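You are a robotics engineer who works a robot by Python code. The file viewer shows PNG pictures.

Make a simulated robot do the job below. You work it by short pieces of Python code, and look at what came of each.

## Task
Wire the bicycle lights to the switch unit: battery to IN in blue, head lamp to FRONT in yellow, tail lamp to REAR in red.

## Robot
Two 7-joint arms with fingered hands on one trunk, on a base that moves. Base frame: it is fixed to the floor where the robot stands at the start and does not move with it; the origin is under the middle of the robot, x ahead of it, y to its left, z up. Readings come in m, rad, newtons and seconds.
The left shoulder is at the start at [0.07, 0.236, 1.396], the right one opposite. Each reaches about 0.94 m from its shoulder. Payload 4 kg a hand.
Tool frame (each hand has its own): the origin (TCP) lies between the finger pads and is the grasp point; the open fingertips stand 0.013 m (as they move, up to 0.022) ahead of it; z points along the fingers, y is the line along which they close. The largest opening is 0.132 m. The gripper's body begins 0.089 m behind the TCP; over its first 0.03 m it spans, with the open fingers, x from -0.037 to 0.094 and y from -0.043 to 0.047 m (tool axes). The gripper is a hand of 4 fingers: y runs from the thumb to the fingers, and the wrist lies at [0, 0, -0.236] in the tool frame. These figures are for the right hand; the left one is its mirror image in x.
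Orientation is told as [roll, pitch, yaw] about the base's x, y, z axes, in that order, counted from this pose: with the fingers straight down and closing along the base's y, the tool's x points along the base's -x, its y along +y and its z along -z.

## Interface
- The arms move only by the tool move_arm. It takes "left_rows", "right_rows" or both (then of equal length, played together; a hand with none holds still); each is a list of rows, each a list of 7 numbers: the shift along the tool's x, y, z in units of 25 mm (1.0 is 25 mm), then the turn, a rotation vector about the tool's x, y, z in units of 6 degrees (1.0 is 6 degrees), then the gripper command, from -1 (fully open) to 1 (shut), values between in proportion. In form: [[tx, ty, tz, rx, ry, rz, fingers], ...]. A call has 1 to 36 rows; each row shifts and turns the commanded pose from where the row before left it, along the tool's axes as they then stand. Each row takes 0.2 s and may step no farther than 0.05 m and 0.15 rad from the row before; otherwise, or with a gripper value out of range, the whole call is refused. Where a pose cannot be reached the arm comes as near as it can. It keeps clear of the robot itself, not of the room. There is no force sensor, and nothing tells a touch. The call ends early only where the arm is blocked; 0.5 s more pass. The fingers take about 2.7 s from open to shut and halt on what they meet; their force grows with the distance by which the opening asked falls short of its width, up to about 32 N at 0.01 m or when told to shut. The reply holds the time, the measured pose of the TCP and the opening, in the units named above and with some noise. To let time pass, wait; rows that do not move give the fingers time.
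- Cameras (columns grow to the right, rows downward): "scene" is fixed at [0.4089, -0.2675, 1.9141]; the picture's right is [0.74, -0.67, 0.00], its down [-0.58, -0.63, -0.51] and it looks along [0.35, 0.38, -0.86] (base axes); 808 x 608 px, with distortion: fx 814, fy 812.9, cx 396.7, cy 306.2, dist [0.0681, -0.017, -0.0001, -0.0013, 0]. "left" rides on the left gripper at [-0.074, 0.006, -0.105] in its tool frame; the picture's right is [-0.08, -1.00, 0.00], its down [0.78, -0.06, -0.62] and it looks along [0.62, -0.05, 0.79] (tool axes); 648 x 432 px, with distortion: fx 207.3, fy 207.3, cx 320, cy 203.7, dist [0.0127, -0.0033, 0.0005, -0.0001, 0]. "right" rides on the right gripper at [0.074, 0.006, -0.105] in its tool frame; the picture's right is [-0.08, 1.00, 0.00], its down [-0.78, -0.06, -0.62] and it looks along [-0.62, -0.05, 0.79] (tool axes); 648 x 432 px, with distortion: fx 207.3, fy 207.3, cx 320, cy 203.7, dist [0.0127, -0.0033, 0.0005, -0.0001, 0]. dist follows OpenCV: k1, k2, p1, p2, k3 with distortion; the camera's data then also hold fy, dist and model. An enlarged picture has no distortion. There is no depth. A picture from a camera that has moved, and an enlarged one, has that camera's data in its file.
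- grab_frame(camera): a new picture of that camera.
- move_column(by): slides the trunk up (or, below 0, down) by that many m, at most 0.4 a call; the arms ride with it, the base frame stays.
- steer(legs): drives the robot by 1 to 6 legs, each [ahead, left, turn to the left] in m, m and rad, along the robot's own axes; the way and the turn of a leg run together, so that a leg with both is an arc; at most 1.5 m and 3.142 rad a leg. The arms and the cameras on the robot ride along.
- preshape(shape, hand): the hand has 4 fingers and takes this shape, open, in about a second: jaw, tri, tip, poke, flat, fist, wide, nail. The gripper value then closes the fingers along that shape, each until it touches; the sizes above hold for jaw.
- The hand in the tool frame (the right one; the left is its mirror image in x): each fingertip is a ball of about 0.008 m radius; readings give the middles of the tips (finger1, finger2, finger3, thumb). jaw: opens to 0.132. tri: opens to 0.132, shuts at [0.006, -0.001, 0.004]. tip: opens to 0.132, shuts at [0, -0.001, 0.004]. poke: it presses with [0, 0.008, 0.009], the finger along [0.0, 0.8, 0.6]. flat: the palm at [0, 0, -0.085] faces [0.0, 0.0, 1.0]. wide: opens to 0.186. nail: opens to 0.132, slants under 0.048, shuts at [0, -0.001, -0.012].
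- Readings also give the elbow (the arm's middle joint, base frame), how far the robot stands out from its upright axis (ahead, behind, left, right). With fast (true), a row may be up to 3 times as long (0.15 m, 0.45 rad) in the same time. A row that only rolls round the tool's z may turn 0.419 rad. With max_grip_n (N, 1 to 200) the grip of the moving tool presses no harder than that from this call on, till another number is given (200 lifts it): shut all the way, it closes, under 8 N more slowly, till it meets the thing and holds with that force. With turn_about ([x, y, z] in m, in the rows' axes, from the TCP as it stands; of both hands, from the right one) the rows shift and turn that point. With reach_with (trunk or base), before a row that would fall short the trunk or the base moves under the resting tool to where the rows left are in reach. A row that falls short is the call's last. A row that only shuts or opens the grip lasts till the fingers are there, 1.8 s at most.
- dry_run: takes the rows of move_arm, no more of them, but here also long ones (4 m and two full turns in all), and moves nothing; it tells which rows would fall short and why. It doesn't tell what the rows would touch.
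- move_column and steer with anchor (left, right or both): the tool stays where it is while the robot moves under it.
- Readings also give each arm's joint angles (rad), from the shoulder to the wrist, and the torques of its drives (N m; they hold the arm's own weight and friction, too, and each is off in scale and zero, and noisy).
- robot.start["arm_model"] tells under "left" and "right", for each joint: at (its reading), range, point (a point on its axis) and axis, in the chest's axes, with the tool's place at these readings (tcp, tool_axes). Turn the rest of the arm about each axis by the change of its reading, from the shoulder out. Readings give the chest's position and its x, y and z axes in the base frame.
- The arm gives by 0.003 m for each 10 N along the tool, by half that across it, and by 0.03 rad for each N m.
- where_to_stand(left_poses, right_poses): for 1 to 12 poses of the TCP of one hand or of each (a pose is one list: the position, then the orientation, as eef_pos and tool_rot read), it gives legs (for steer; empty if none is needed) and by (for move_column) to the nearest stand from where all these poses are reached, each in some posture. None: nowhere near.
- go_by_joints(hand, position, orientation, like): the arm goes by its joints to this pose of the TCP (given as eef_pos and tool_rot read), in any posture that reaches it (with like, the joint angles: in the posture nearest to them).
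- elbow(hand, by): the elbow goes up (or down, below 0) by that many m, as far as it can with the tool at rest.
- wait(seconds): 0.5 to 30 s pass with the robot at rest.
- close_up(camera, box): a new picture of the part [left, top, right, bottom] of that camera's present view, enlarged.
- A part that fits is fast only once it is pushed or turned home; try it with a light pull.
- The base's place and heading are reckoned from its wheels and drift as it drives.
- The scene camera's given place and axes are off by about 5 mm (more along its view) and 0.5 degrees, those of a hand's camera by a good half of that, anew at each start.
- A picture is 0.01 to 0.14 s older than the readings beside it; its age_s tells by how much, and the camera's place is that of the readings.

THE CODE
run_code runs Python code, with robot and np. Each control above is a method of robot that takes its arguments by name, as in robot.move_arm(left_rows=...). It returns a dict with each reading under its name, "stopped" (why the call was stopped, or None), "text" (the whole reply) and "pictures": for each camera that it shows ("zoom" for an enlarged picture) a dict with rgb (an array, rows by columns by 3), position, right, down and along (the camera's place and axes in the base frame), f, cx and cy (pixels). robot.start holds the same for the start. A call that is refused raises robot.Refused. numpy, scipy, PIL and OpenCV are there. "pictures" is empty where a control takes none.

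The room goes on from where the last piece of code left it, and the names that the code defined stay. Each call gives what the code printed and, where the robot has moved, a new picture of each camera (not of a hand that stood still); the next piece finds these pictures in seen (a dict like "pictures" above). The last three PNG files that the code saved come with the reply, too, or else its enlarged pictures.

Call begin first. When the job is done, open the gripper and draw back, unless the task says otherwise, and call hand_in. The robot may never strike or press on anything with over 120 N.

Request:
begin()

```text
The code runs in /workdir/runs/start0.
clock: 0.0
left_eef_pos: [0.421, 0.2408, 1.2478]
left_tool_rot: [-0.001, 0.0, 0.001]
left_finger_gap: 0.1317
left_shape: jaw
left_fingertips: [[-0.023, 0.0741, 0.0051], [-0.0002, 0.0738, 0.0055], [0.0229, 0.0737, 0.0046], [-0.0003, -0.0768, 0.0042]]
left_joint angles: [-0.428, 2.466, 0.677, 2.224, -1.047, 0.621, -1.819]
left_joint torques: [12.19, 4.24, 4.66, -3.36, 0.08, -0.01, -0.11]
left_elbow: [0.2128, 0.4373, 1.6439]
right_eef_pos: [0.3924, -0.1234, 1.2923]
right_tool_rot: [0.001, 0.003, 0.002]
right_finger_gap: 0.1319
right_shape: jaw
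right_fingertips: [[0.0227, 0.074, 0.0056], [0.0004, 0.0742, 0.0045], [-0.0226, 0.0739, 0.0052], [-0.0004, -0.0746, 0.0041]]
right_joint angles: [2.302, 0.593, -1.695, 2.178, -1.459, 0.66, 1.587]
right_joint torques: [15.85, -0.5, 6.87, -3.63, 0.1, 0.2, 0.05]
right_elbow: [0.302, -0.4055, 1.5972]
trunk travel left (down, up): [-0.875, 0.065]
robot x, y, heading: [-0.0005, -0.0, -0.0]
stands out: [0.523, 0.288, 0.519, 0.471]
chest position: [0.0047, 0.0011, 1.3948]
chest axes: [[1.0, 0.0, -0.0029], [0.0, 1.0, -0.0004], [0.0029, 0.0004, 1.0]]
at 0 s; pictures: scene, right, left
```

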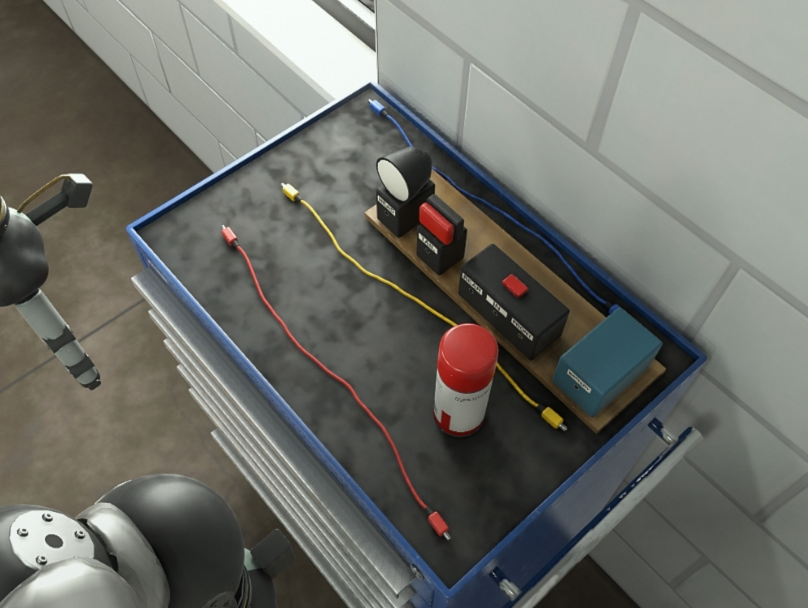

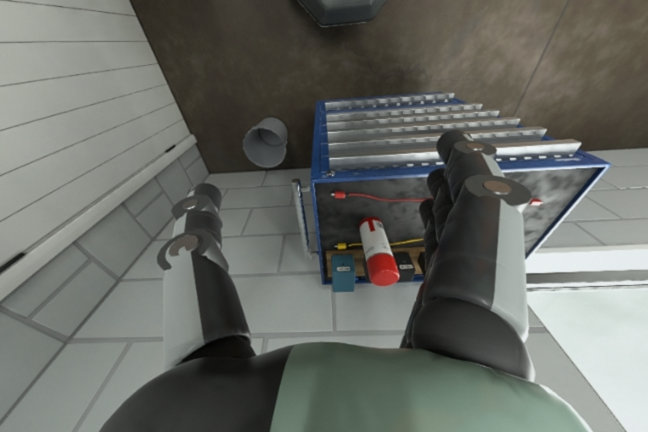

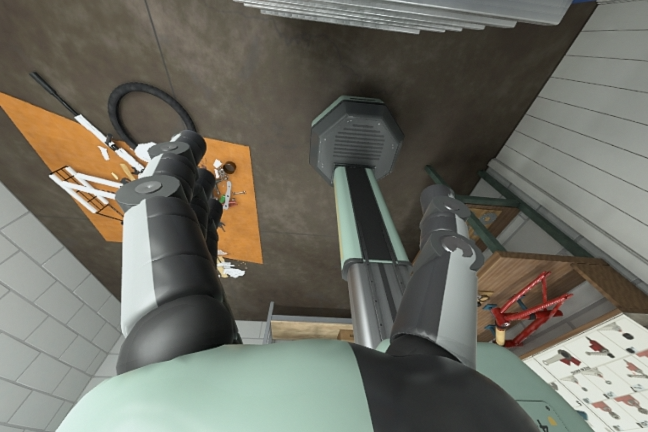

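```python
import json
for k,v in robot.start.items():
    if k not in ('pictures','text'): print(k, v)
for k,p in robot.start['pictures'].items():
    print(k,{a:(b if a!='rgb' else b.shape) for a,b in p.items()})
r=robot.close_up(camera='scene',box=[350,130,570,300])
r=robot.close_up(camera='scene',box=[440,230,670,440])
r=robot.close_up(camera='scene',box=[200,150,340,260])
print({a:(b if a!='rgb' else b.shape) for a,b in r['pictures']['zoom'].items()})
print(r['text'])
```

```text
stopped None
clock 0.0
left_eef_pos [0.421, 0.2408, 1.2478]
left_tool_rot [-0.001, 0.0, 0.001]
left_finger_gap 0.1317
left_shape jaw
left_fingertips [[-0.023, 0.0741, 0.0051], [-0.0002, 0.0738, 0.0055], [0.0229, 0.0737, 0.0046], [-0.0003, -0.0768, 0.0042]]
left_joint angles [-0.428, 2.466, 0.677, 2.224, -1.047, 0.621, -1.819]
left_joint torques [12.19, 4.24, 4.66, -3.36, 0.08, -0.01, -0.11]
left_elbow [0.2128, 0.4373, 1.6439]
right_eef_pos [0.3924, -0.1234, 1.2923]
right_tool_rot [0.001, 0.003, 0.002]
right_finger_gap 0.1319
right_shape jaw
right_fingertips [[0.0227, 0.074, 0.0056], [0.0004, 0.0742, 0.0045], [-0.0226, 0.0739, 0.0052], [-0.0004, -0.0746, 0.0041]]
right_joint angles [2.302, 0.593, -1.695, 2.178, -1.459, 0.66, 1.587]
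right_joint torques [15.85, -0.5, 6.87, -3.63, 0.1, 0.2, 0.05]
right_elbow [0.302, -0.4055, 1.5972]
trunk travel left (down, up) [-0.875, 0.065]
robot x, y, heading [-0.0005, -0.0, -0.0]
stands out [0.523, 0.288, 0.519, 0.471]
chest position [0.0047, 0.0011, 1.3948]
chest axes [[1.0, 0.0, -0.0029], [0.0, 1.0, -0.0004], [0.0029, 0.0004, 1.0]]
arm_model {'left': {'at': [-0.4283, 2.46615, 0.67719, 2.22268, -1.04807, 0.62186, -1.81898], 'range': [[-1.15192, 2.96706], [-0.40143, 2.56563], [-2.56563, 2.56563], [0.03491, 2.51327], [-1.46608, 1.46608], [-2.00713, 2.00713], [-3.00197, 3.00197]], 'point': [[0.066, 0.1617, 0.0005], [0.066, 0.235, 0.0006], [0.0996, 0.3001, 0.0747], [0.2052, 0.4367, 0.2487], [0.3692, 0.2278, 0.154], [0.4138, 0.2391, 0.0905], [0.4141, 0.2391, 0.0355]], 'axis': [[0.0, -1.0, -0.0004], [0.9109, 0.0002, -0.4127], [-0.3221, -0.6249, -0.7111], [0.3697, 0.6085, -0.7022], [-0.7848, -0.2, -0.5866], [-0.2463, 0.9692, -0.0009], [-0.005, -0.0003, 1.0]], 'slides': [False, False, False, False, False, False, False], 'tcp': [0.415, 0.2392, -0.1459], 'tool_axes': [[-1.0, -0.0007, -0.005], [-0.0007, 1.0, 0.0003], [0.005, 0.0003, -1.0]]}, 'right': {'at': [2.30296, 0.59289, -1.69437, 2.17835, -1.45944, 0.65973, 1.58581], 'range': [[-1.15192, 2.96706], [-0.40143, 2.56563], [-2.56563, 2.56563], [0.03491, 2.51327], [-1.46608, 1.46608], [-2.00713, 2.00713], [-3.00197, 3.00197]], 'point': [[0.066, -0.1628, 0.0004], [0.066, -0.236, 0.0004], [0.1301, -0.2943, 0.0583], [0.2952, -0.4044, 0.2023], [0.3352, -0.1253, 0.1973], [0.3836, -0.1246, 0.1355], [0.3838, -0.1246, 0.0805]], 'axis': [[0.0, -1.0, -0.0004], [0.6706, 0.0003, -0.7418], [0.6152, -0.559, 0.5559], [-0.6144, 0.102, 0.7824], [0.7872, 0.0108, 0.6167], [-0.0142, 0.9999, 0.0006], [0.0048, 0.0007, -1.0]], 'slides': [False,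 False, False, False, False, False, False], 'tcp': [0.3847, -0.1244, -0.1008], 'tool_axes': [[-1.0, 0.0008, -0.0048], [0.0008, 1.0, 0.0007], [0.0048, 0.0007, -1.0]]}}
scene {'position': array([ 0.4089, -0.2675,  1.9141]), 'right': array([ 0.7403, -0.6723,  0.    ]), 'down': array([-0.5765, -0.6348, -0.5144]), 'along': array([ 0.3458,  0.3808, -0.8575]), 'f': 814.0, 'cx': 396.7, 'cy': 306.2, 'fy': 812.9, 'dist': array([ 0.0681, -0.017 , -0.0001, -0.0013,  0.    ]), 'model': 'radial', 'age_s': 0.038, 'rgb': (608, 808, 3)}
right {'position': array([ 0.3177, -0.1172,  1.396 ]), 'right': array([ 7.770e-02,  9.969e-01, -8.000e-04]), 'down': array([ 0.7858, -0.0607,  0.6154]), 'along': array([ 0.6135, -0.0484, -0.7882]), 'f': 207.3, 'cx': 320.0, 'cy': 203.7, 'fy': 207.3, 'dist': array([ 0.0127, -0.0033,  0.0005, -0.0001,  0.    ]), 'model': 'radial', 'age_s': 0.054, 'rgb': (432, 648, 3)}
left {'position': array([0.4961, 0.2473, 1.3516]), 'right': array([ 7.820e-02, -9.969e-01,  8.000e-04]), 'down': array([-0.7845, -0.0611,  0.6172]), 'along': array([-0.6153, -0.049 , -0.7868]), 'f': 207.3, 'cx': 320.0, 'cy': 203.7, 'fy': 207.3, 'dist': array([ 0.0127, -0.0033,  0.0005, -0.0001,  0.    ]), 'model': 'radial', 'age_s': 0.052, 'rgb': (432, 648, 3)}
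{'position': array([ 0.4089, -0.2675,  1.9141]), 'right': array([ 0.7403, -0.6723,  0.    ]), 'down': array([-0.5765, -0.6348, -0.5144]), 'along': array([ 0.3458,  0.3808, -0.8575]), 'f': 4513.5, 'cx': 1103.3, 'cy': 864.5, 'age_s': 0.038, 'rgb': (609, 808, 3)}
5.54 times; it has an f, cx and cy of its own
at 0 s; pictures: 002_zoom.png, 003_zoom.png, 004_zoom.png
```

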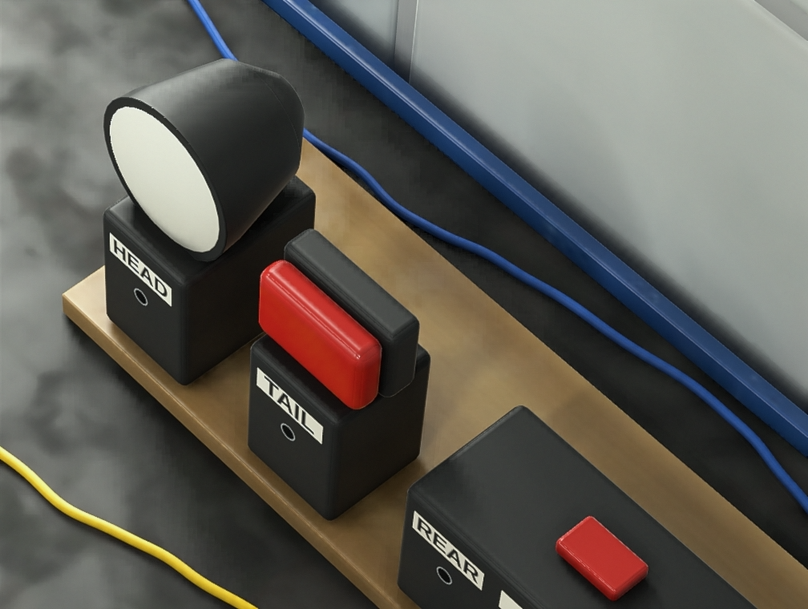

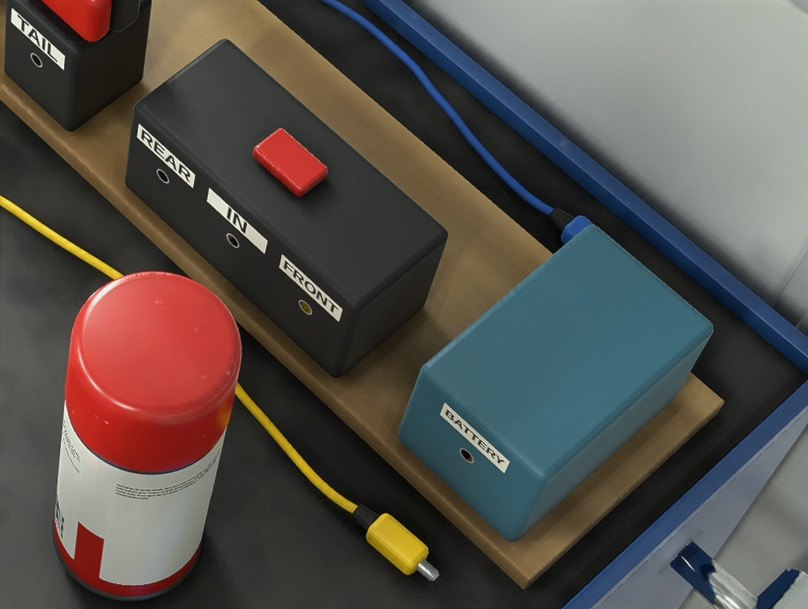

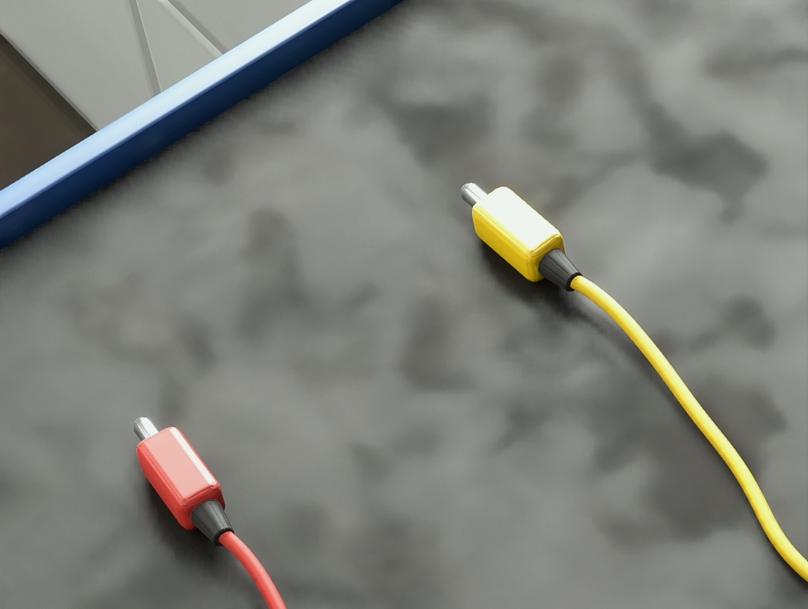

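```python
import time, cv2, os
from PIL import Image
from scipy.spatial.transform import Rotation as Rot
print(os.listdir('.'))
def ray(p,u,v):
    f=p['f']; fy=p.get('fy',f)
    if 'dist' in p and p['dist'] is not None:
        K=np.array([[f,0,p['cx']],[0,fy,p['cy']],[0,0,1.]])
        x,y=cv2.undistortPoints(np.array([[[u,v]]],float),K,np.array(p['dist'],float))[0,0]
    else:
        x=(u-p['cx'])/f; y=(v-p['cy'])/fy
    d=np.array(p['along'])+x*np.array(p['right'])+y*np.array(p['down'])
    return np.array(p['position'],float), d/np.linalg.norm(d)
def proj(p,X):
    X=np.atleast_2d(np.array(X,float))-np.array(p['position'])
    c=np.stack([X@p['right'],X@p['down'],X@p['along']],1)
    f=p['f']; fy=p.get('fy',f)
    K=np.array([[f,0,p['cx']],[0,fy,p['cy']],[0,0,1.]])
    d=np.array(p['dist'],float) if p.get('dist') is not None else np.zeros(5)
    return cv2.projectPoints(c,np.zeros(3),np.zeros(3),K,d)[0][:,0]
def onz(p,u,v,z):
    o,d=ray(p,u,v); return o+d*(z-o[2])/d[2]
def tri(obs):
    A=np.zeros((3,3));b=np.zeros(3);R=[]
    for p,u,v in obs:
        o,d=ray(p,u,v);M=np.eye(3)-np.outer(d,d);A+=M;b+=M@o;R.append((o,M))
    X=np.linalg.solve(A,b)
    return X,[round(float(np.linalg.norm(M@(X-o))),4) for o,M in R]
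np.set_printoptions(precision=4,suppress=True,linewidth=150)
S0=robot.start['pictures']['scene'];R0=robot.start['pictures']['right']
z1=robot.close_up(camera='scene',box=[340,70,480,175])['pictures']['zoom']
z2=robot.close_up(camera='scene',box=[570,270,710,375])['pictures']['zoom']
z3=robot.close_up(camera='right',box=[300,160,450,300])['pictures']['zoom']
print(z3['rgb'].shape)
for n,a,b in [('cornerFR',(447,591),(313,178)),('cornerFL',(131,229),(607,163)),('redplug',(438,524),(339,195)),('redplug2',(229,236),(535,202)),('yel',(552,417),(341,246))]:
    print(n,tri([(S0,*a),(R0,*b)]))
```

```text
['now.json', '.link', '.new', '.mark', '.shown', 'printed.txt', 'pics']
(436, 648, 3)
cornerFR (array([ 0.588 , -0.1562,  0.9411]), [0.0003, 0.0003])
cornerFL (array([0.5934, 0.5133, 0.9602]), [0.0064, 0.0064])
redplug (array([ 0.629 , -0.0954,  0.9634]), [0.0025, 0.0025])
redplug2 (array([0.6895, 0.4039, 0.9679]), [0.0048, 0.0048])
yel (array([ 0.8291, -0.0935,  0.9612]), [0.0027, 0.0027])
at 0 s; pictures: 005_zoom.png, 006_zoom.png, 007_zoom.png
```

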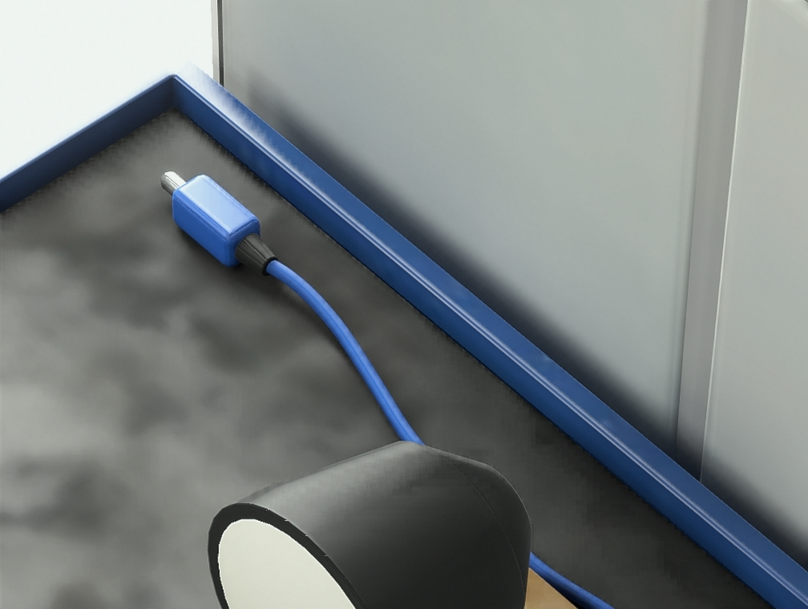

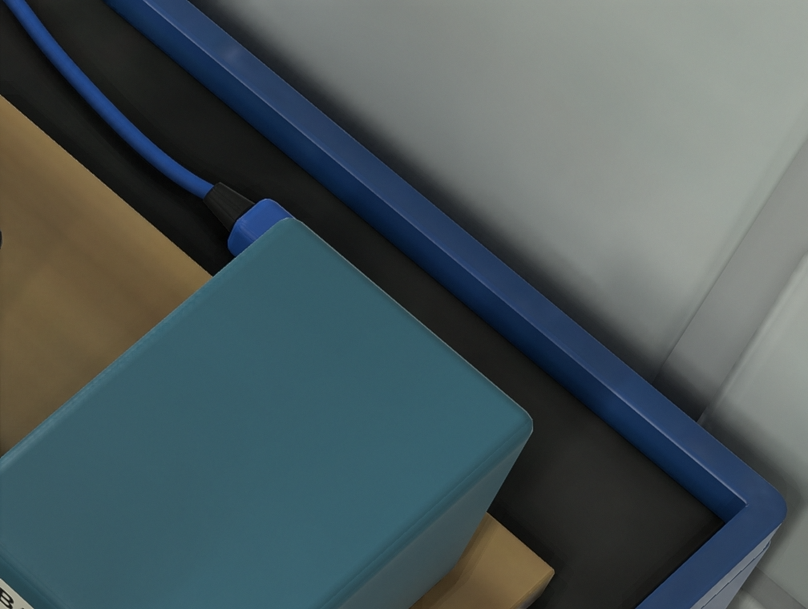

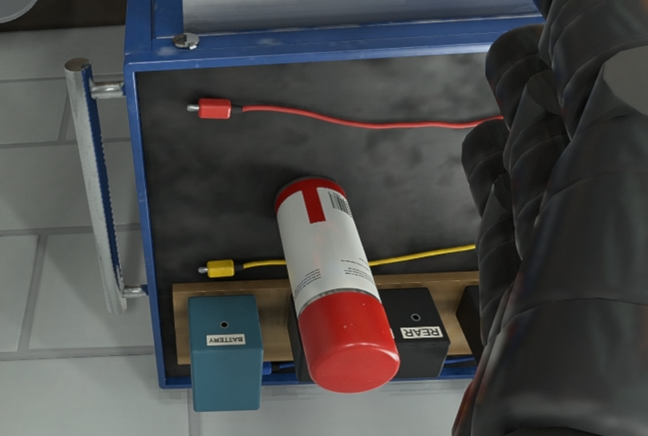

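```python
zt=0.953
for n,a,z in [('rimFR',(447,591),.967),('rimFL',(130,229),.967),('rimBL',(373,84),.967),('rimBR',(704,358),.967),
 ('boardFL',(366,212),.965),('boardFR',(598,429),.965),('boardBR',(665,369),.965),
 ('redR',(438,524),.96),('redL',(229,236),.96),('yelR',(552,417),.96),('yelL',(290,191),.96),('bluL',(377,107),.96),('bluR',(616,311),.96),
 ('canbase',(459,418),zt),('cantop',(468,350),1.11)]:
    print(n,onz(S0,*a,z))
print(tri([(S0,577,386),(z3,224,324)]))
print(tri([(S0,474,292),(z3,415,317)]))
print(tri([(S0,468,348),(z3,353,362)]))
zA=robot.close_up(camera='scene',box=[350,130,570,300])['pictures']['zoom']
zB=robot.close_up(camera='scene',box=[440,230,670,440])['pictures']['zoom']
print(tri([(zB,466,456),(z3,224,324)]))
print(tri([(zB,163,176),(z3,415,317)]))
for n,p,a in [('head',zA,(141,297)),('tail',zA,(289,432)),('rear',zB,(163,176)),('in',zB,(233,240)),('front',zB,(305,307)),('bat',zB,(466,456))]:
    print(n,onz(p,*a,1.0))
print(robot.start['text'])
```

```text
rimFR [ 0.5834 -0.1589  0.967 ]
rimFL [0.5958 0.5038 0.967 ]
rimBL [1.044  0.4885 0.967 ]
rimBR [ 1.0332 -0.1729  0.967 ]
boardFL [0.8664 0.3029 0.965 ]
boardFR [ 0.857  -0.1458  0.965 ]
boardBR [ 0.9846 -0.1492  0.965 ]
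redR [ 0.6291 -0.0972  0.96  ]
redL [0.6946 0.4051 0.96  ]
yelR [ 0.829  -0.0961  0.96  ]
yelL [0.8107 0.4113 0.96  ]
bluL [1.0198 0.4518 0.96  ]
bluR [ 1.0088 -0.0495  0.96  ]
canbase [ 0.7436 -0.0167  0.953 ]
cantop [ 0.7537 -0.0061  1.11  ]
(array([ 0.8648, -0.0928,  1.0019]), [0.0036, 0.0036])
(array([0.8661, 0.0911, 1.0035]), [0.0062, 0.0062])
(array([ 0.7499, -0.0063,  1.1232]), [0.0022, 0.0022])
(array([ 0.8616, -0.0933,  1.0041]), [0.0039, 0.0039])
(array([0.8639, 0.0923, 1.0053]), [0.0042, 0.0042])
head [0.8696 0.261  1.    ]
tail [0.8684 0.1753 1.    ]
rear [0.8666 0.0899 1.    ]
in [0.8659 0.0448 1.    ]
front [ 0.8648 -0.0006  1.    ]
bat [ 0.8627 -0.0965  1.    ]
clock: 0.0
left_eef_pos: [0.421, 0.2408, 1.2478]
left_tool_rot: [-0.001, 0.0, 0.001]
left_finger_gap: 0.1317
left_shape: jaw
left_fingertips: [[-0.023, 0.0741, 0.0051], [-0.0002, 0.0738, 0.0055], [0.0229, 0.0737, 0.0046], [-0.0003, -0.0768, 0.0042]]
left_joint angles: [-0.428, 2.466, 0.677, 2.224, -1.047, 0.621, -1.819]
left_joint torques: [12.19, 4.24, 4.66, -3.36, 0.08, -0.01, -0.11]
left_elbow: [0.2128, 0.4373, 1.6439]
right_eef_pos: [0.3924, -0.1234, 1.2923]
right_tool_rot: [0.001, 0.003, 0.002]
right_finger_gap: 0.1319
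right_shape: jaw
right_fingertips: [[0.0227, 0.074, 0.0056], [0.0004, 0.0742, 0.0045], [-0.0226, 0.0739, 0.0052], [-0.0004, -0.0746, 0.0041]]
right_joint angles: [2.302, 0.593, -1.695, 2.178, -1.459, 0.66, 1.587]
right_joint torques: [15.85, -0.5, 6.87, -3.63, 0.1, 0.2, 0.05]
right_elbow: [0.302, -0.4055, 1.5972]
trunk travel left (down, up): [-0.875, 0.065]
robot x, y, heading: [-0.0005, -0.0, -0.0]
stands out: [0.523, 0.288, 0.519, 0.471]
chest position: [0.0047, 0.0011, 1.3948]
chest axes: [[1.0, 0.0, -0.0029], [0.0, 1.0, -0.0004], [0.0029, 0.0004, 1.0]]
at 0 s; pictures: 008_zoom.png, 009_zoom.png
```

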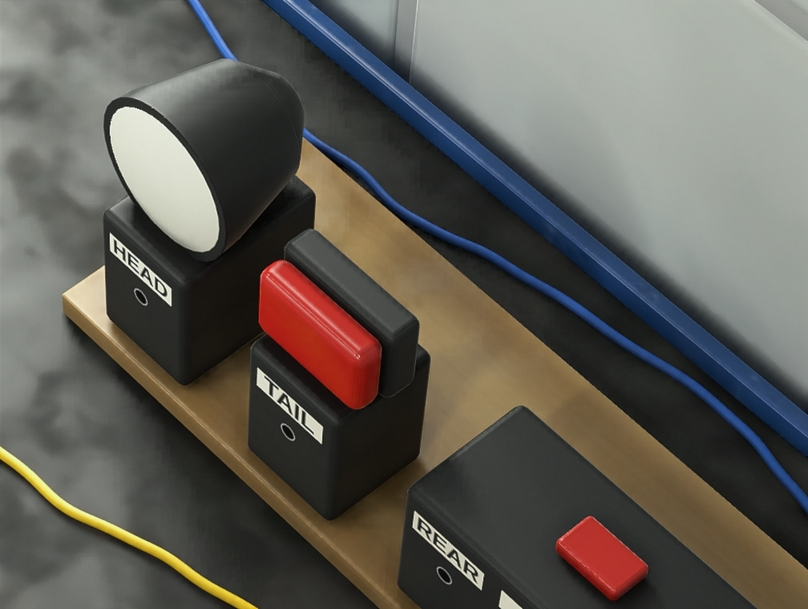

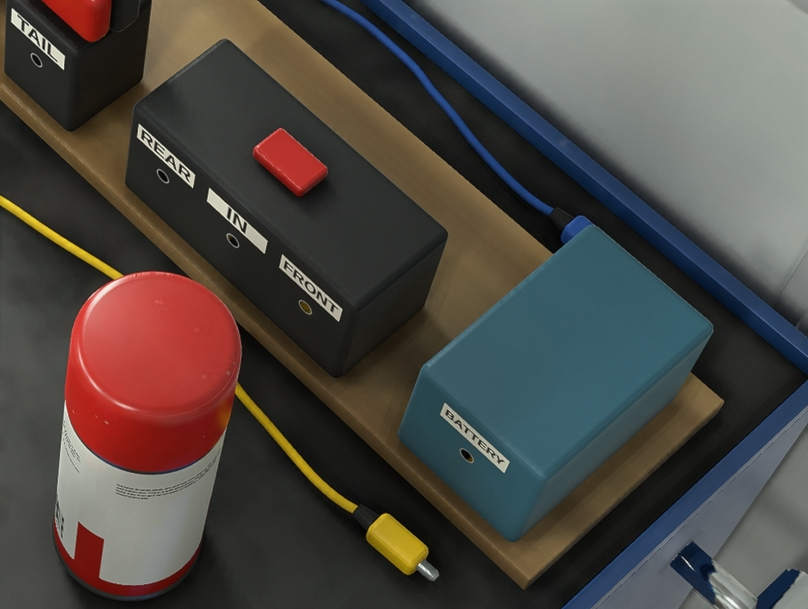

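```python
RB=np.diag([-1.,1,-1])
def rpy2R(r): return Rot.from_euler('xyz',r).as_matrix()@RB
def R2rpy(R): return Rot.from_matrix(R@RB.T).as_euler('xyz')
last=[robot.start]
def upd(r):
    last[0]=r
    if r.get('stopped'): print('STOPPED:',r['stopped'])
    return r
def pose(h,r=None):
    r=r or last[0]
    return np.array(r[h+'_eef_pos']),rpy2R(r[h+'_tool_rot'])
G={'left':-1.,'right':-1.}
def grip(h,g,n=1,**kw):
    G[h]=g
    return upd(robot.move_arm(**{h+'_rows':[[0,0,0,0,0,0,g]]*n},**kw))
r=upd(robot.preshape(shape='tip',hand='right'))
print(r['right_fingertips'],r['right_finger_gap'])
for g in (0,0.4,0.6,0.8):
    r=grip('right',g); print(g,r['right_fingertips'],r['right_finger_gap'],r['clock'])
r=upd(robot.preshape(shape='nail',hand='left'))
print(r['left_fingertips'],r['left_finger_gap'])
for g in (0,0.4,0.6,0.8):
    r=grip('left',g); print(g,r['left_fingertips'],r['left_finger_gap'],r['clock'])
print(r['text'])
```

```text
[[0.0229, 0.0993, -0.0091], [0.0004, 0.0742, 0.0045], [-0.0226, 0.099, -0.0097], [0.0002, -0.0762, 0.0041]] 0.132
0 [[0.0232, 0.1029, -0.013], [-0.0005, 0.0408, 0.0056], [-0.0234, 0.1035, -0.0134], [-0.0005, -0.0428, 0.0041]] 0.065 3.8
0.4 [[0.0235, 0.1009, -0.0114], [-0.0005, 0.027, 0.0057], [-0.0227, 0.1013, -0.0107], [-0.0005, -0.0293, 0.004]] 0.0376 5.3
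0.6 [[0.0228, 0.0987, -0.0092], [-0.0005, 0.0204, 0.0042], [-0.0228, 0.0993, -0.0089], [-0.0002, -0.0219, 0.0043]] 0.0246 6.4
0.8 [[0.0233, 0.1005, -0.0114], [0.0001, 0.0146, 0.0053], [-0.0231, 0.1013, -0.0106], [-0.0006, -0.0161, 0.0029]] 0.0118 7.5
[[-0.0228, 0.0986, -0.009], [-0.0002, 0.0738, 0.0055], [0.0232, 0.0987, -0.009], [-0.0004, -0.0758, 0.0027]] 0.1318
0 [[-0.0229, 0.1025, -0.0118], [0.0001, 0.0413, 0.0027], [0.0224, 0.1024, -0.0123], [0.0002, -0.0423, 0.0009]] 0.0663 11.1
0.4 [[-0.0237, 0.1023, -0.0123], [0.0001, 0.027, -0.0105], [0.0224, 0.1024, -0.0129], [0.0, -0.0306, -0.0124]] 0.0379 12.6
0.6 [[-0.0226, 0.1016, -0.0121], [0.0003, 0.0191, -0.0115], [0.0229, 0.1017, -0.0126], [0.0, -0.0234, -0.0136]] 0.0249 13.8
0.8 [[-0.0234, 0.1027, -0.012], [-0.0001, 0.0127, -0.0111], [0.0231, 0.1032, -0.0122], [0.0002, -0.0161, -0.0136]] 0.0117 14.9
clock: 14.9
left_eef_pos: [0.4213, 0.2397, 1.2482]
left_tool_rot: [-0.001, 0.002, 0.001]
left_finger_gap: 0.0117
left_shape: nail
left_fingertips: [[-0.0234, 0.1027, -0.012], [-0.0001, 0.0127, -0.0111], [0.0231, 0.1032, -0.0122], [0.0002, -0.0161, -0.0136]]
left_joint angles: [-0.426, 2.464, 0.679, 2.227, -1.049, 0.625, -1.817]
left_joint torques: [12.29, 4.61, 4.94, -3.77, 0.12, -0.09, -0.11]
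left_elbow: [0.2097, 0.4346, 1.6448]
right_eef_pos: [0.39, -0.1261, 1.294]
right_tool_rot: [0.001, 0.003, 0.002]
right_finger_gap: 0.0124
right_shape: tip
right_fingertips: [[0.0229, 0.1015, -0.0113], [0.0001, 0.0146, 0.0053], [-0.0225, 0.1017, -0.0125], [0.0004, -0.0155, 0.0045]]
right_joint angles: [2.306, 0.595, -1.693, 2.182, -1.461, 0.663, 1.587]
right_joint torques: [15.87, -0.49, 6.91, -3.86, 0.07, 0.23, 0.03]
right_elbow: [0.2994, -0.4046, 1.5958]
left joints allow a turn about the tool's z of: [1.222, -4.887]
trunk travel left (down, up): [-0.875, 0.065]
robot x, y, heading: [-0.0005, -0.0, -0.0]
stands out: [0.521, 0.288, 0.52, 0.472]
chest position: [0.0047, 0.0011, 1.3948]
chest axes: [[1.0, 0.0, -0.0029], [0.0, 1.0, -0.0003], [0.0029, 0.0003, 1.0]]
at 15 s; pictures: scene, right, left
```

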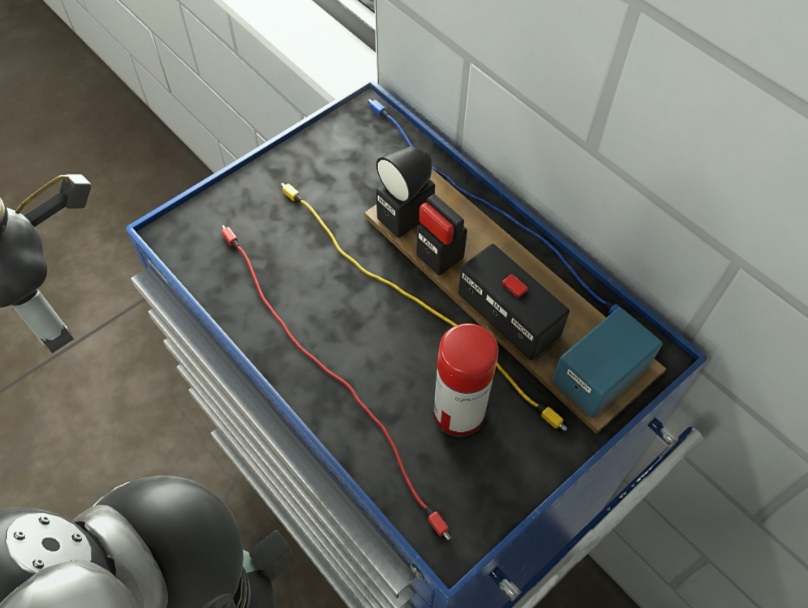

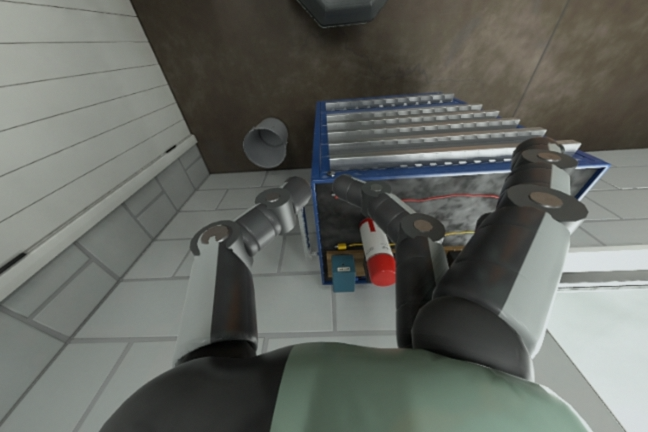

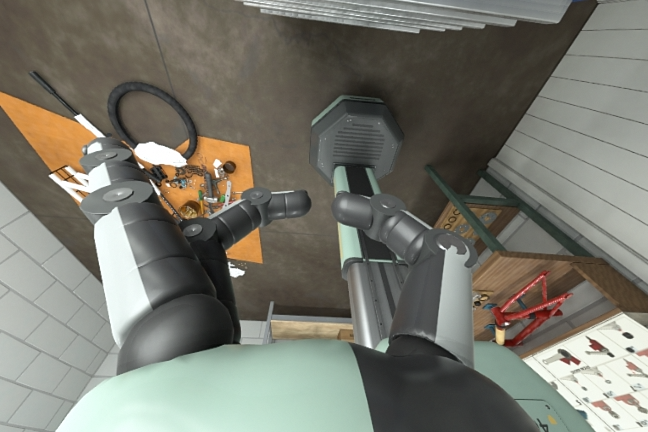

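```python
P=[];Q=[]
for i in range(8):
    r=upd(robot.wait(seconds=0.5)); P.append(r['left_eef_pos']+r['right_eef_pos']);Q.append(r['left_tool_rot']+r['right_tool_rot'])
P=np.array(P);print(P.mean(0),P.std(0),np.array(Q).std(0))
for i in range(4):
    r=grip('right',0.8); print(r['right_eef_pos'],r['right_tool_rot'],r['left_eef_pos'])
def mkrows(p0,R0_,wps,g,step=0.02,rstep=0.1,ease=True):
    rows=[];p=np.array(p0,float);R=R0_.copy()
    for (p1,R1) in wps:
        p1=np.array(p1,float); rv=Rot.from_matrix(R.T@R1).as_rotvec()
        n=max(1,int(np.ceil(max(np.linalg.norm(p1-p)/step,np.linalg.norm(rv)/rstep)-1e-9)))
        dp=(p1-p)/n; dR=Rot.from_rotvec(rv/n).as_matrix()
        for i in range(n):
            rows.append([*(R.T@dp/0.025),*(rv/n/np.radians(6)),g]); R=R@dR
        p=p1;R=R1
    return [[float(x) for x in row] for row in rows]
def ori(yaw=0,tilt=0,roll=0):
    # degrees; tilt: fingers lean towards heading; roll about the heading axis (+ lifts the +y side)
    return Rot.from_euler('z',yaw,degrees=True).as_matrix()@Rot.from_euler('x',roll,degrees=True).as_matrix()@Rot.from_euler('y',-tilt,degrees=True).as_matrix()@RB
def dry(h,wps,step=0.15,rstep=0.4):
    p,R=pose(h); rows=mkrows(p,R,wps,G[h],step,rstep)
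    return robot.dry_run(**{h+'_rows':rows})['text']
print(dry('left',[([0.6,0.3,1.3],ori(0,45))]))
print(robot.where_to_stand(left_poses=[[0.84,y,1.0,*R2rpy(ori(0,50,7))] for y in (-0.096,0.09,0.26)]+[[1.02,0.45,0.97,*R2rpy(ori(90,20))]])['text'])
```

```text
[ 0.4213  0.2397  1.2481  0.39   -0.1261  1.294 ] [0. 0. 0. 0. 0. 0.] [0. 0. 0. 0. 0. 0.]
[0.39, -0.1261, 1.294] [0.001, 0.003, 0.002] [0.4213, 0.2397, 1.2481]
[0.39, -0.1261, 1.294] [0.001, 0.003, 0.002] [0.4213, 0.2397, 1.2481]
[0.39, -0.1261, 1.294] [0.001, 0.003, 0.002] [0.4213, 0.2397, 1.2481]
[0.39, -0.1261, 1.294] [0.001, 0.003, 0.002] [0.4213, 0.2397, 1.2481]
every row is in reach
left fingertips at the last pose, as now bent (base frame): [[0.607, 0.403, 1.325], [0.592, 0.314, 1.308], [0.575, 0.403, 1.292], [0.59, 0.284, 1.309]]
legs: [[0.225, 0.15, 0.0], [0.0, 0.0, -0.524]]
by: -0.1
at 20 s; pictures: scene
```

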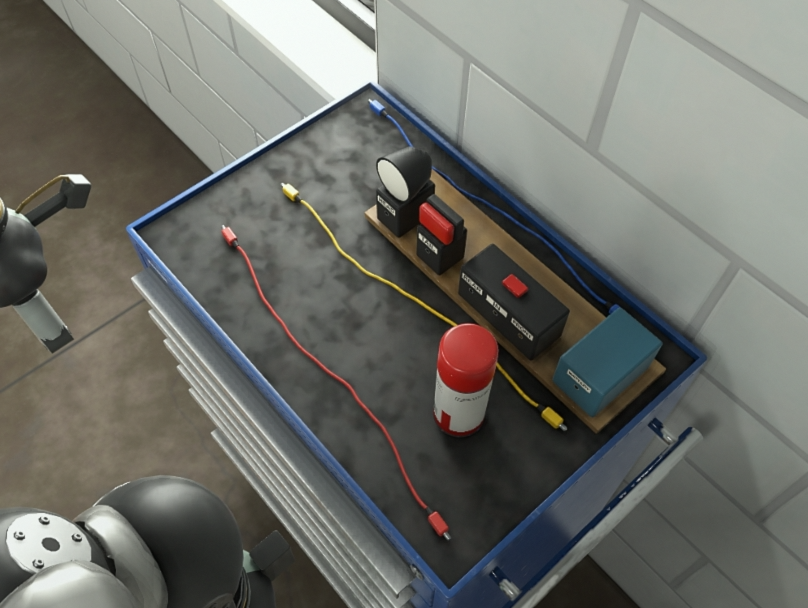

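```python
L0=robot.start['pictures']['left']
for z in (0.05,0.15,0.25):
    print(z,onz(L0,342,96,z),onz(L0,383,99,z),onz(L0,310,128,z),onz(L0,404,133,z), onz(R0,322,27,z))
print(tri([(S0,133,279),(R0,581,146)]), tri([(S0,212,432),(R0,455,95)]))
def move(h,wps,g=None,step=0.025,rstep=0.12,**kw):
    if g is not None: G[h]=g
    p,R=pose(h); rows=mkrows(p,R,wps,G[h],step,rstep)
    for i in range(0,len(rows),36):
        r=upd(robot.move_arm(**{h+'_rows':rows[i:i+36]},**kw))
        if r.get('stopped'): break
    p,R=pose(h)
    e=p-np.array(wps[-1][0]); er=Rot.from_matrix(R@wps[-1][1].T).as_rotvec()
    print(h,'at',p,'err mm',np.round(e*1000,1),'deg',np.round(np.degrees(er),1),'gap',r[h+'_finger_gap'])
    return r
r=upd(robot.steer(legs=[[0.18,0,0]]));print(r['text'])
```

```text
0.05 [0.2603 0.1028 0.05  ] [ 0.2629 -0.1325  0.05  ] [0.0679 0.2747 0.05  ] [ 0.0823 -0.3157  0.05  ] [ 0.2648 -0.1042  0.05  ]
0.15 [0.2784 0.1139 0.15  ] [ 0.2808 -0.1033  0.15  ] [0.1008 0.2726 0.15  ] [ 0.1141 -0.2725  0.15  ] [ 0.2687 -0.1052  0.15  ]
0.25 [0.2965 0.125  0.25  ] [ 0.2987 -0.0741  0.25  ] [0.1337 0.2705 0.25  ] [ 0.1459 -0.2292  0.25  ] [ 0.2727 -0.1061  0.25  ]
(array([0.5524, 0.4482, 0.9448]), [0.004, 0.004]) (array([0.5516, 0.446 , 0.3902]), [0.0069, 0.0069])
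clock: 22.5
left_eef_pos: [0.599, 0.2386, 1.246]
left_tool_rot: [0.0, 0.003, 0.001]
left_finger_gap: 0.0121
left_shape: nail
left_fingertips: [[-0.0234, 0.1027, -0.012], [-0.0004, 0.0142, -0.0108], [0.0231, 0.1032, -0.0122], [0.0002, -0.0161, -0.0136]]
left_joint angles: [-0.424, 2.464, 0.679, 2.227, -1.049, 0.625, -1.815]
left_joint torques: [12.54, 4.3, 5.29, -3.05, 0.02, -0.03, -0.01]
left_elbow: [0.3872, 0.4387, 1.6429]
right_eef_pos: [0.57, -0.1247, 1.2929]
right_tool_rot: [0.001, 0.005, 0.0]
right_finger_gap: 0.0124
right_shape: tip
right_fingertips: [[0.0229, 0.1015, -0.0113], [0.0001, 0.0146, 0.0053], [-0.0225, 0.1017, -0.0125], [0.0004, -0.0155, 0.0045]]
right_joint angles: [2.304, 0.595, -1.691, 2.183, -1.461, 0.663, 1.588]
right_joint torques: [16.5, 0.29, 6.98, -3.29, 0.12, 0.29, 0.03]
right_elbow: [0.4751, -0.4029, 1.5963]
trunk travel left (down, up): [-0.875, 0.065]
robot x, y, heading: [0.179, 0.0017, -0.0]
stands out: [0.523, 0.288, 0.52, 0.472]
chest position: [0.1836, 0.0002, 1.3965]
chest axes: [[1.0, -0.0001, -0.0044], [0.0001, 1.0, -0.0003], [0.0044, 0.0003, 1.0]]
at 23 s; pictures: scene, right, left
```

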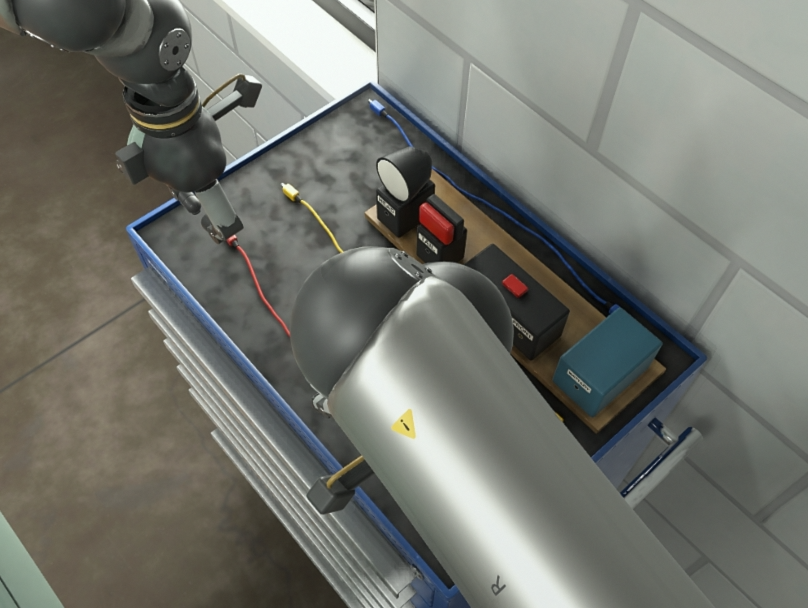

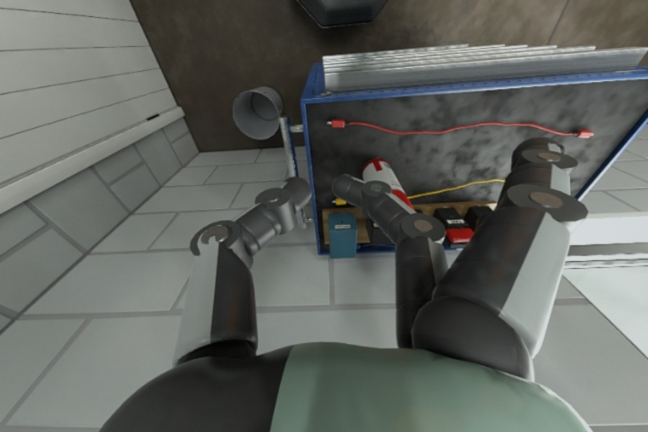

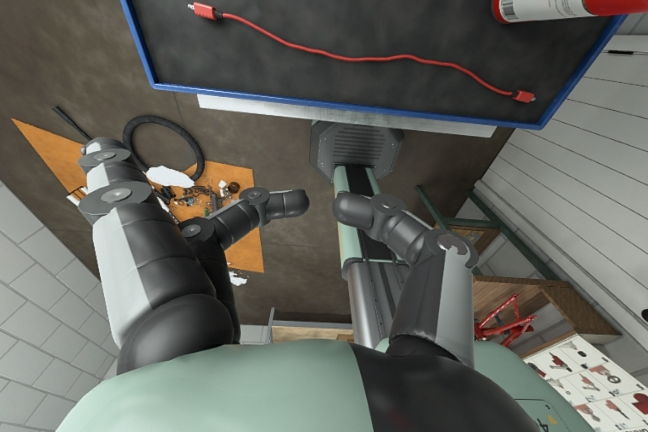

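```python
print(dry('right',[([0.50,-0.36,1.25],ori(0,0)),([0.48,-0.38,1.05],ori(0,0))]))
print(dry('left',[([0.82,0.3,1.22],ori(0,45))]))
move('right',[([0.50,-0.36,1.25],ori(0,0)),([0.48,-0.38,1.05],ori(0,0))])
upd(robot.preshape(shape='tip',hand='left'));G['left']=-1
r=move('left',[([0.82,0.3,1.22],ori(0,45))]);print(r['text'])
```

```text
right hand would fall short: row 2, 3, 4 (row 2: joint 1, 5 at its end (1 is at the shoulder); short by 0.036 m and 0.0 rad; another posture of the arm reaches the last pose; with reach_with the robot looks for a place from which the rows are in reach)
right fingertips at the last pose, as now bent (base frame): [[0.456, -0.278, 1.062], [0.479, -0.366, 1.045], [0.502, -0.278, 1.062], [0.479, -0.396, 1.046]]
every row is in reach
left fingertips at the last pose, as now bent (base frame): [[0.827, 0.404, 1.246], [0.811, 0.315, 1.229], [0.794, 0.404, 1.214], [0.81, 0.285, 1.231]]
right at [ 0.508  -0.3268  1.2548] err mm [ 28.   53.2 204.8] deg [0.1 0.2 0.1] gap 0.0125
left at [0.8225 0.2998 1.2201] err mm [ 2.5 -0.2  0.1] deg [ 0.1 -0.  -0.1] gap 0.1312
clock: 28.4
left_eef_pos: [0.8225, 0.2998, 1.2201]
left_tool_rot: [0.003, -0.786, -0.003]
left_finger_gap: 0.1312
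left_shape: tip
left_fingertips: [[-0.0234, 0.1027, -0.012], [0.0004, 0.0744, 0.0046], [0.0231, 0.1032, -0.0122], [-0.0001, -0.0758, 0.0027]]
left_joint angles: [-0.721, 2.253, 0.635, 2.063, -0.735, -0.339, -2.14]
left_joint torques: [16.39, 6.13, 7.22, -1.62, 0.96, -0.66, -0.19]
left_elbow: [0.4195, 0.4931, 1.5535]
right_eef_pos: [0.507, -0.3262, 1.2559]
right_tool_rot: [0.001, 0.003, 0.002]
right_finger_gap: 0.0125
right_shape: tip
right_fingertips: [[0.0229, 0.1015, -0.0113], [0.0001, 0.0146, 0.0053], [-0.0225, 0.1017, -0.0125], [0.0004, -0.0155, 0.0045]]
right_joint angles: [2.969, 1.105, -2.482, 2.454, -1.464, 0.634, 1.115]
right_joint torques: [9.44, -8.19, 6.22, -3.44, -0.05, 0.32, 0.05]
right_elbow: [0.3008, -0.5379, 1.5597]
left joints allow a turn about the tool's z of: [0.873, -5.236]
trunk travel left (down, up): [-0.875, 0.065]
robot x, y, heading: [0.1787, 0.0017, -0.0]
stands out: [0.667, 0.288, 0.578, 0.615]
chest position: [0.1812, -0.001, 1.3951]
chest axes: [[1.0, 0.0, -0.003], [0.0, 1.0, 0.0], [0.003, 0.0, 1.0]]
at 28 s; pictures: scene, right, left
```

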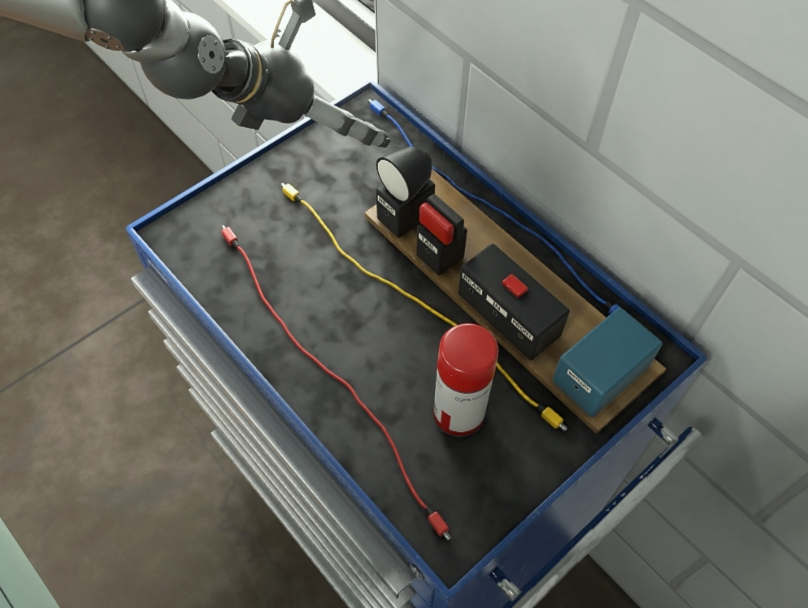

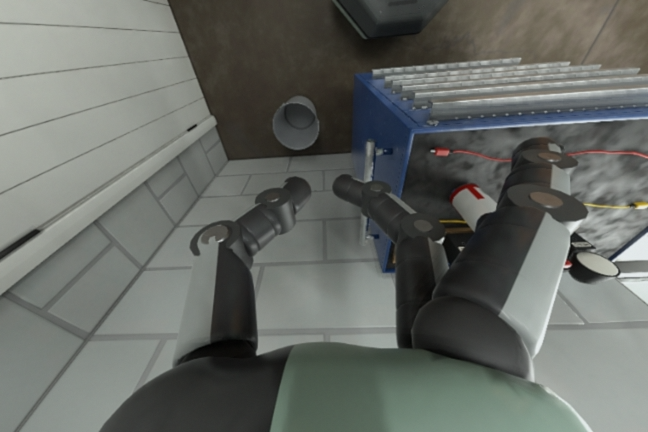

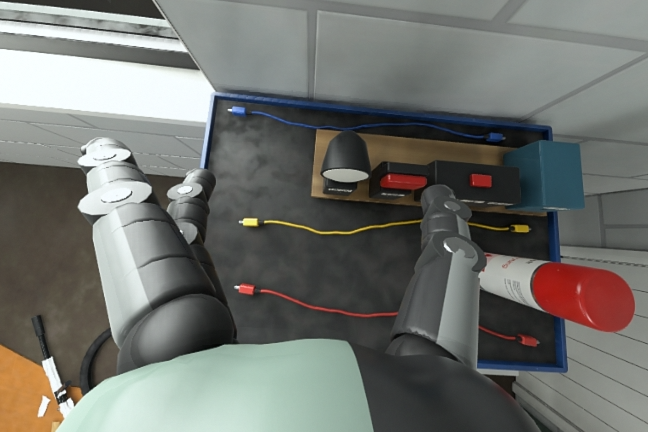

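```python
def zoom(cam,box):
    return robot.close_up(camera=cam,box=[float(b) for b in box])['pictures']['zoom']
def zoomat(cam,X,w=None,ref=None):
    p=ref or robot.grab_frame(camera=cam)['pictures'][cam]
    H,W=p['rgb'].shape[:2]; w=w or W/6; h=w*H/W
    u,v=proj(p,X)[0]; u=np.clip(u,w/2,W-w/2); v=np.clip(v,h/2,H-h/2)
    return zoom(cam,[u-w/2,v-h/2,u+w/2,v+h/2])
L1=seen['left']
move('left',[([0.92,0.42,1.15],ori(0,45))])
L2=robot.grab_frame(camera='left')['pictures']['left']
a=zoomat('left',[1.02,0.45,0.96],ref=L2)
b=zoomat('left',[0.81,0.41,0.96],ref=L2)
c=zoomat('left',[1.02,0.45,1.0],w=260,ref=L2)
```

```text
left at [0.9182 0.4194 1.1486] err mm [-1.8 -0.6 -1.4] deg [ 0.1 -0.1 -0.2] gap 0.1312
at 30 s; pictures: scene, left, 046_zoom.png, 047_zoom.png, 048_zoom.png
```

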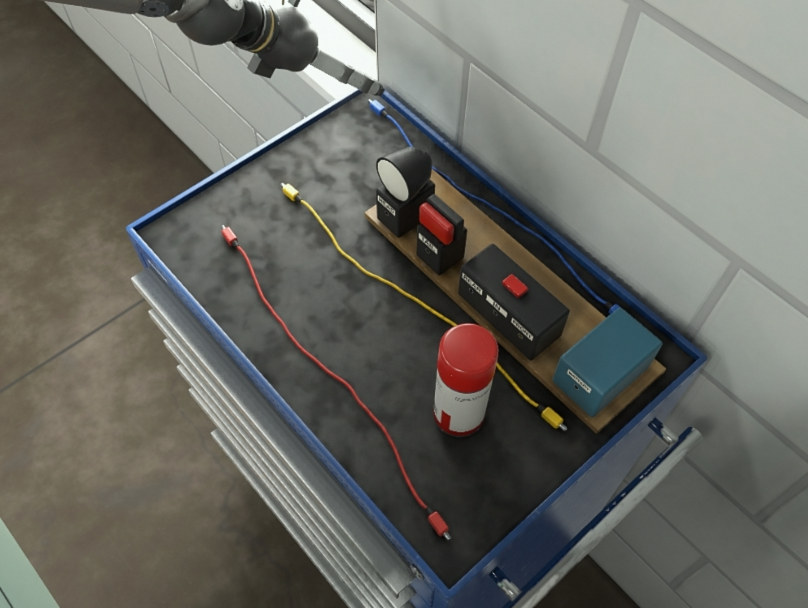

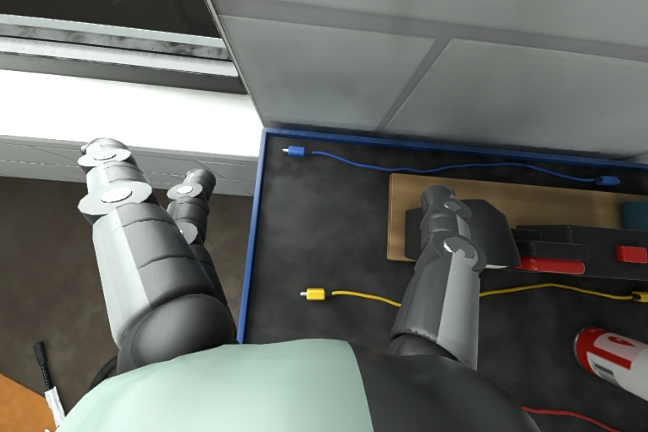

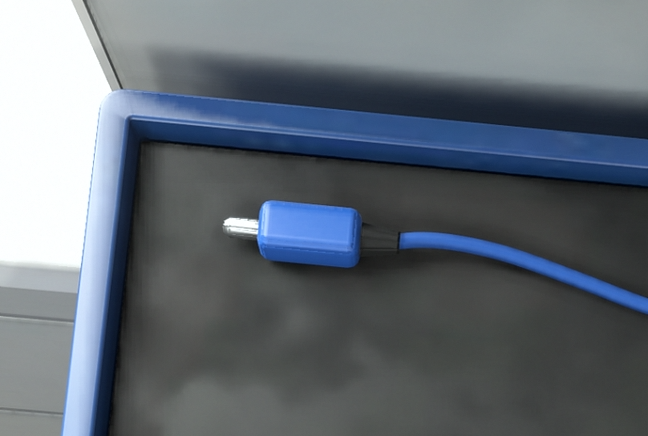

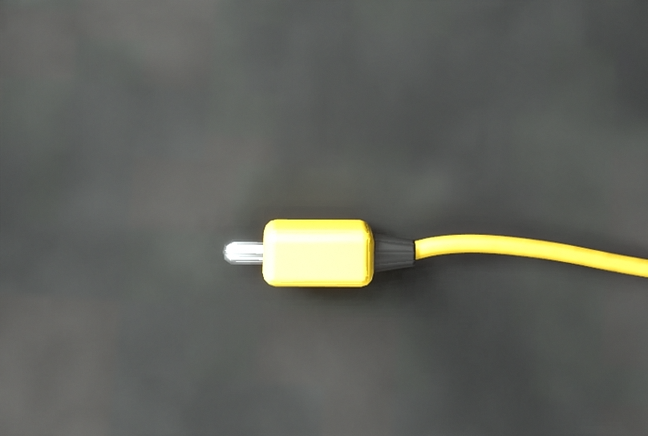

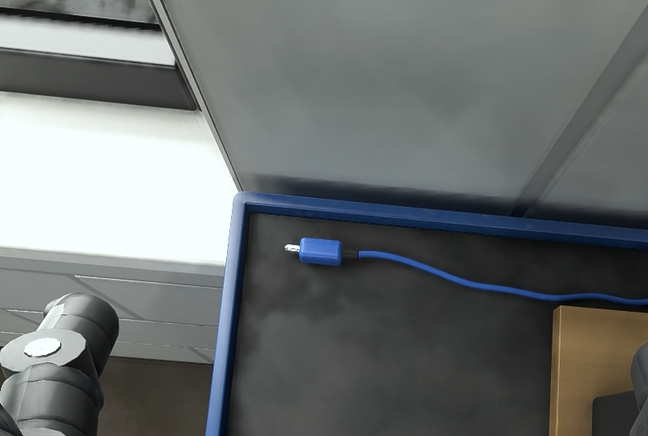

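```python
aL,bL,cL=a,b,c
print('wall',tri([(L1,318,12),(L2,452,39)]),tri([(L1,318,12),(L2,452,39),(S0,471,65)]))
sb=zoomat('scene',[1.02,0.45,0.96],ref=S0)
sy=zoomat('scene',[0.81,0.41,0.96],ref=S0)
Image.fromarray(sy['rgb']).save('a.png');Image.fromarray(sb['rgb']).save('b.png')
print('blue tip',tri([(z1,165,179),(aL,226,227)]))
print('blue cord',tri([(z1,272,267),(aL,399,242)]))
print('inner corner floor',tri([(z1,176,108),(aL,143,140)]),'top',tri([(z1,173,77),(aL,130,116)]))
for z in (0.958,0.962):
    print([onz(bL,*q,z) for q in [(223,253),(263,253),(373,253),(414,253),(320,219),(320,287),(245,242),(245,264)]])
```

```text
wall (array([1.067 , 0.3116, 1.1178]), [0.0007, 0.0007]) (array([1.0716, 0.3096, 1.1132]), [0.0022, 0.0015, 0.0015])
blue tip (array([1.0196, 0.4753, 0.9552]), [0.0022, 0.0022])
blue cord (array([1.0184, 0.4291, 0.9566]), [0.0023, 0.0023])
inner corner floor (array([1.0465, 0.5015, 0.9455]), [0.0022, 0.0022]) top (array([1.0481, 0.5034, 0.9552]), [0.0016, 0.0016])
[array([0.8004, 0.4341, 0.958 ]), array([0.8008, 0.4243, 0.958 ]), array([0.8018, 0.3974, 0.958 ]), array([0.8022, 0.3873, 0.958 ]), array([0.8093, 0.4109, 0.958 ]), array([0.7934, 0.41  , 0.958 ]), array([0.8032, 0.4289, 0.958 ]), array([0.7981, 0.4285, 0.958 ])]
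[array([0.8016, 0.434 , 0.962 ]), array([0.802 , 0.4244, 0.962 ]), array([0.803 , 0.3978, 0.962 ]), array([0.8034, 0.3878, 0.962 ]), array([0.8104, 0.4111, 0.962 ]), array([0.7947, 0.4102, 0.962 ]), array([0.8044, 0.4288, 0.962 ]), array([0.7993, 0.4285, 0.962 ])]
at 30 s; pictures: a.png, b.png
```

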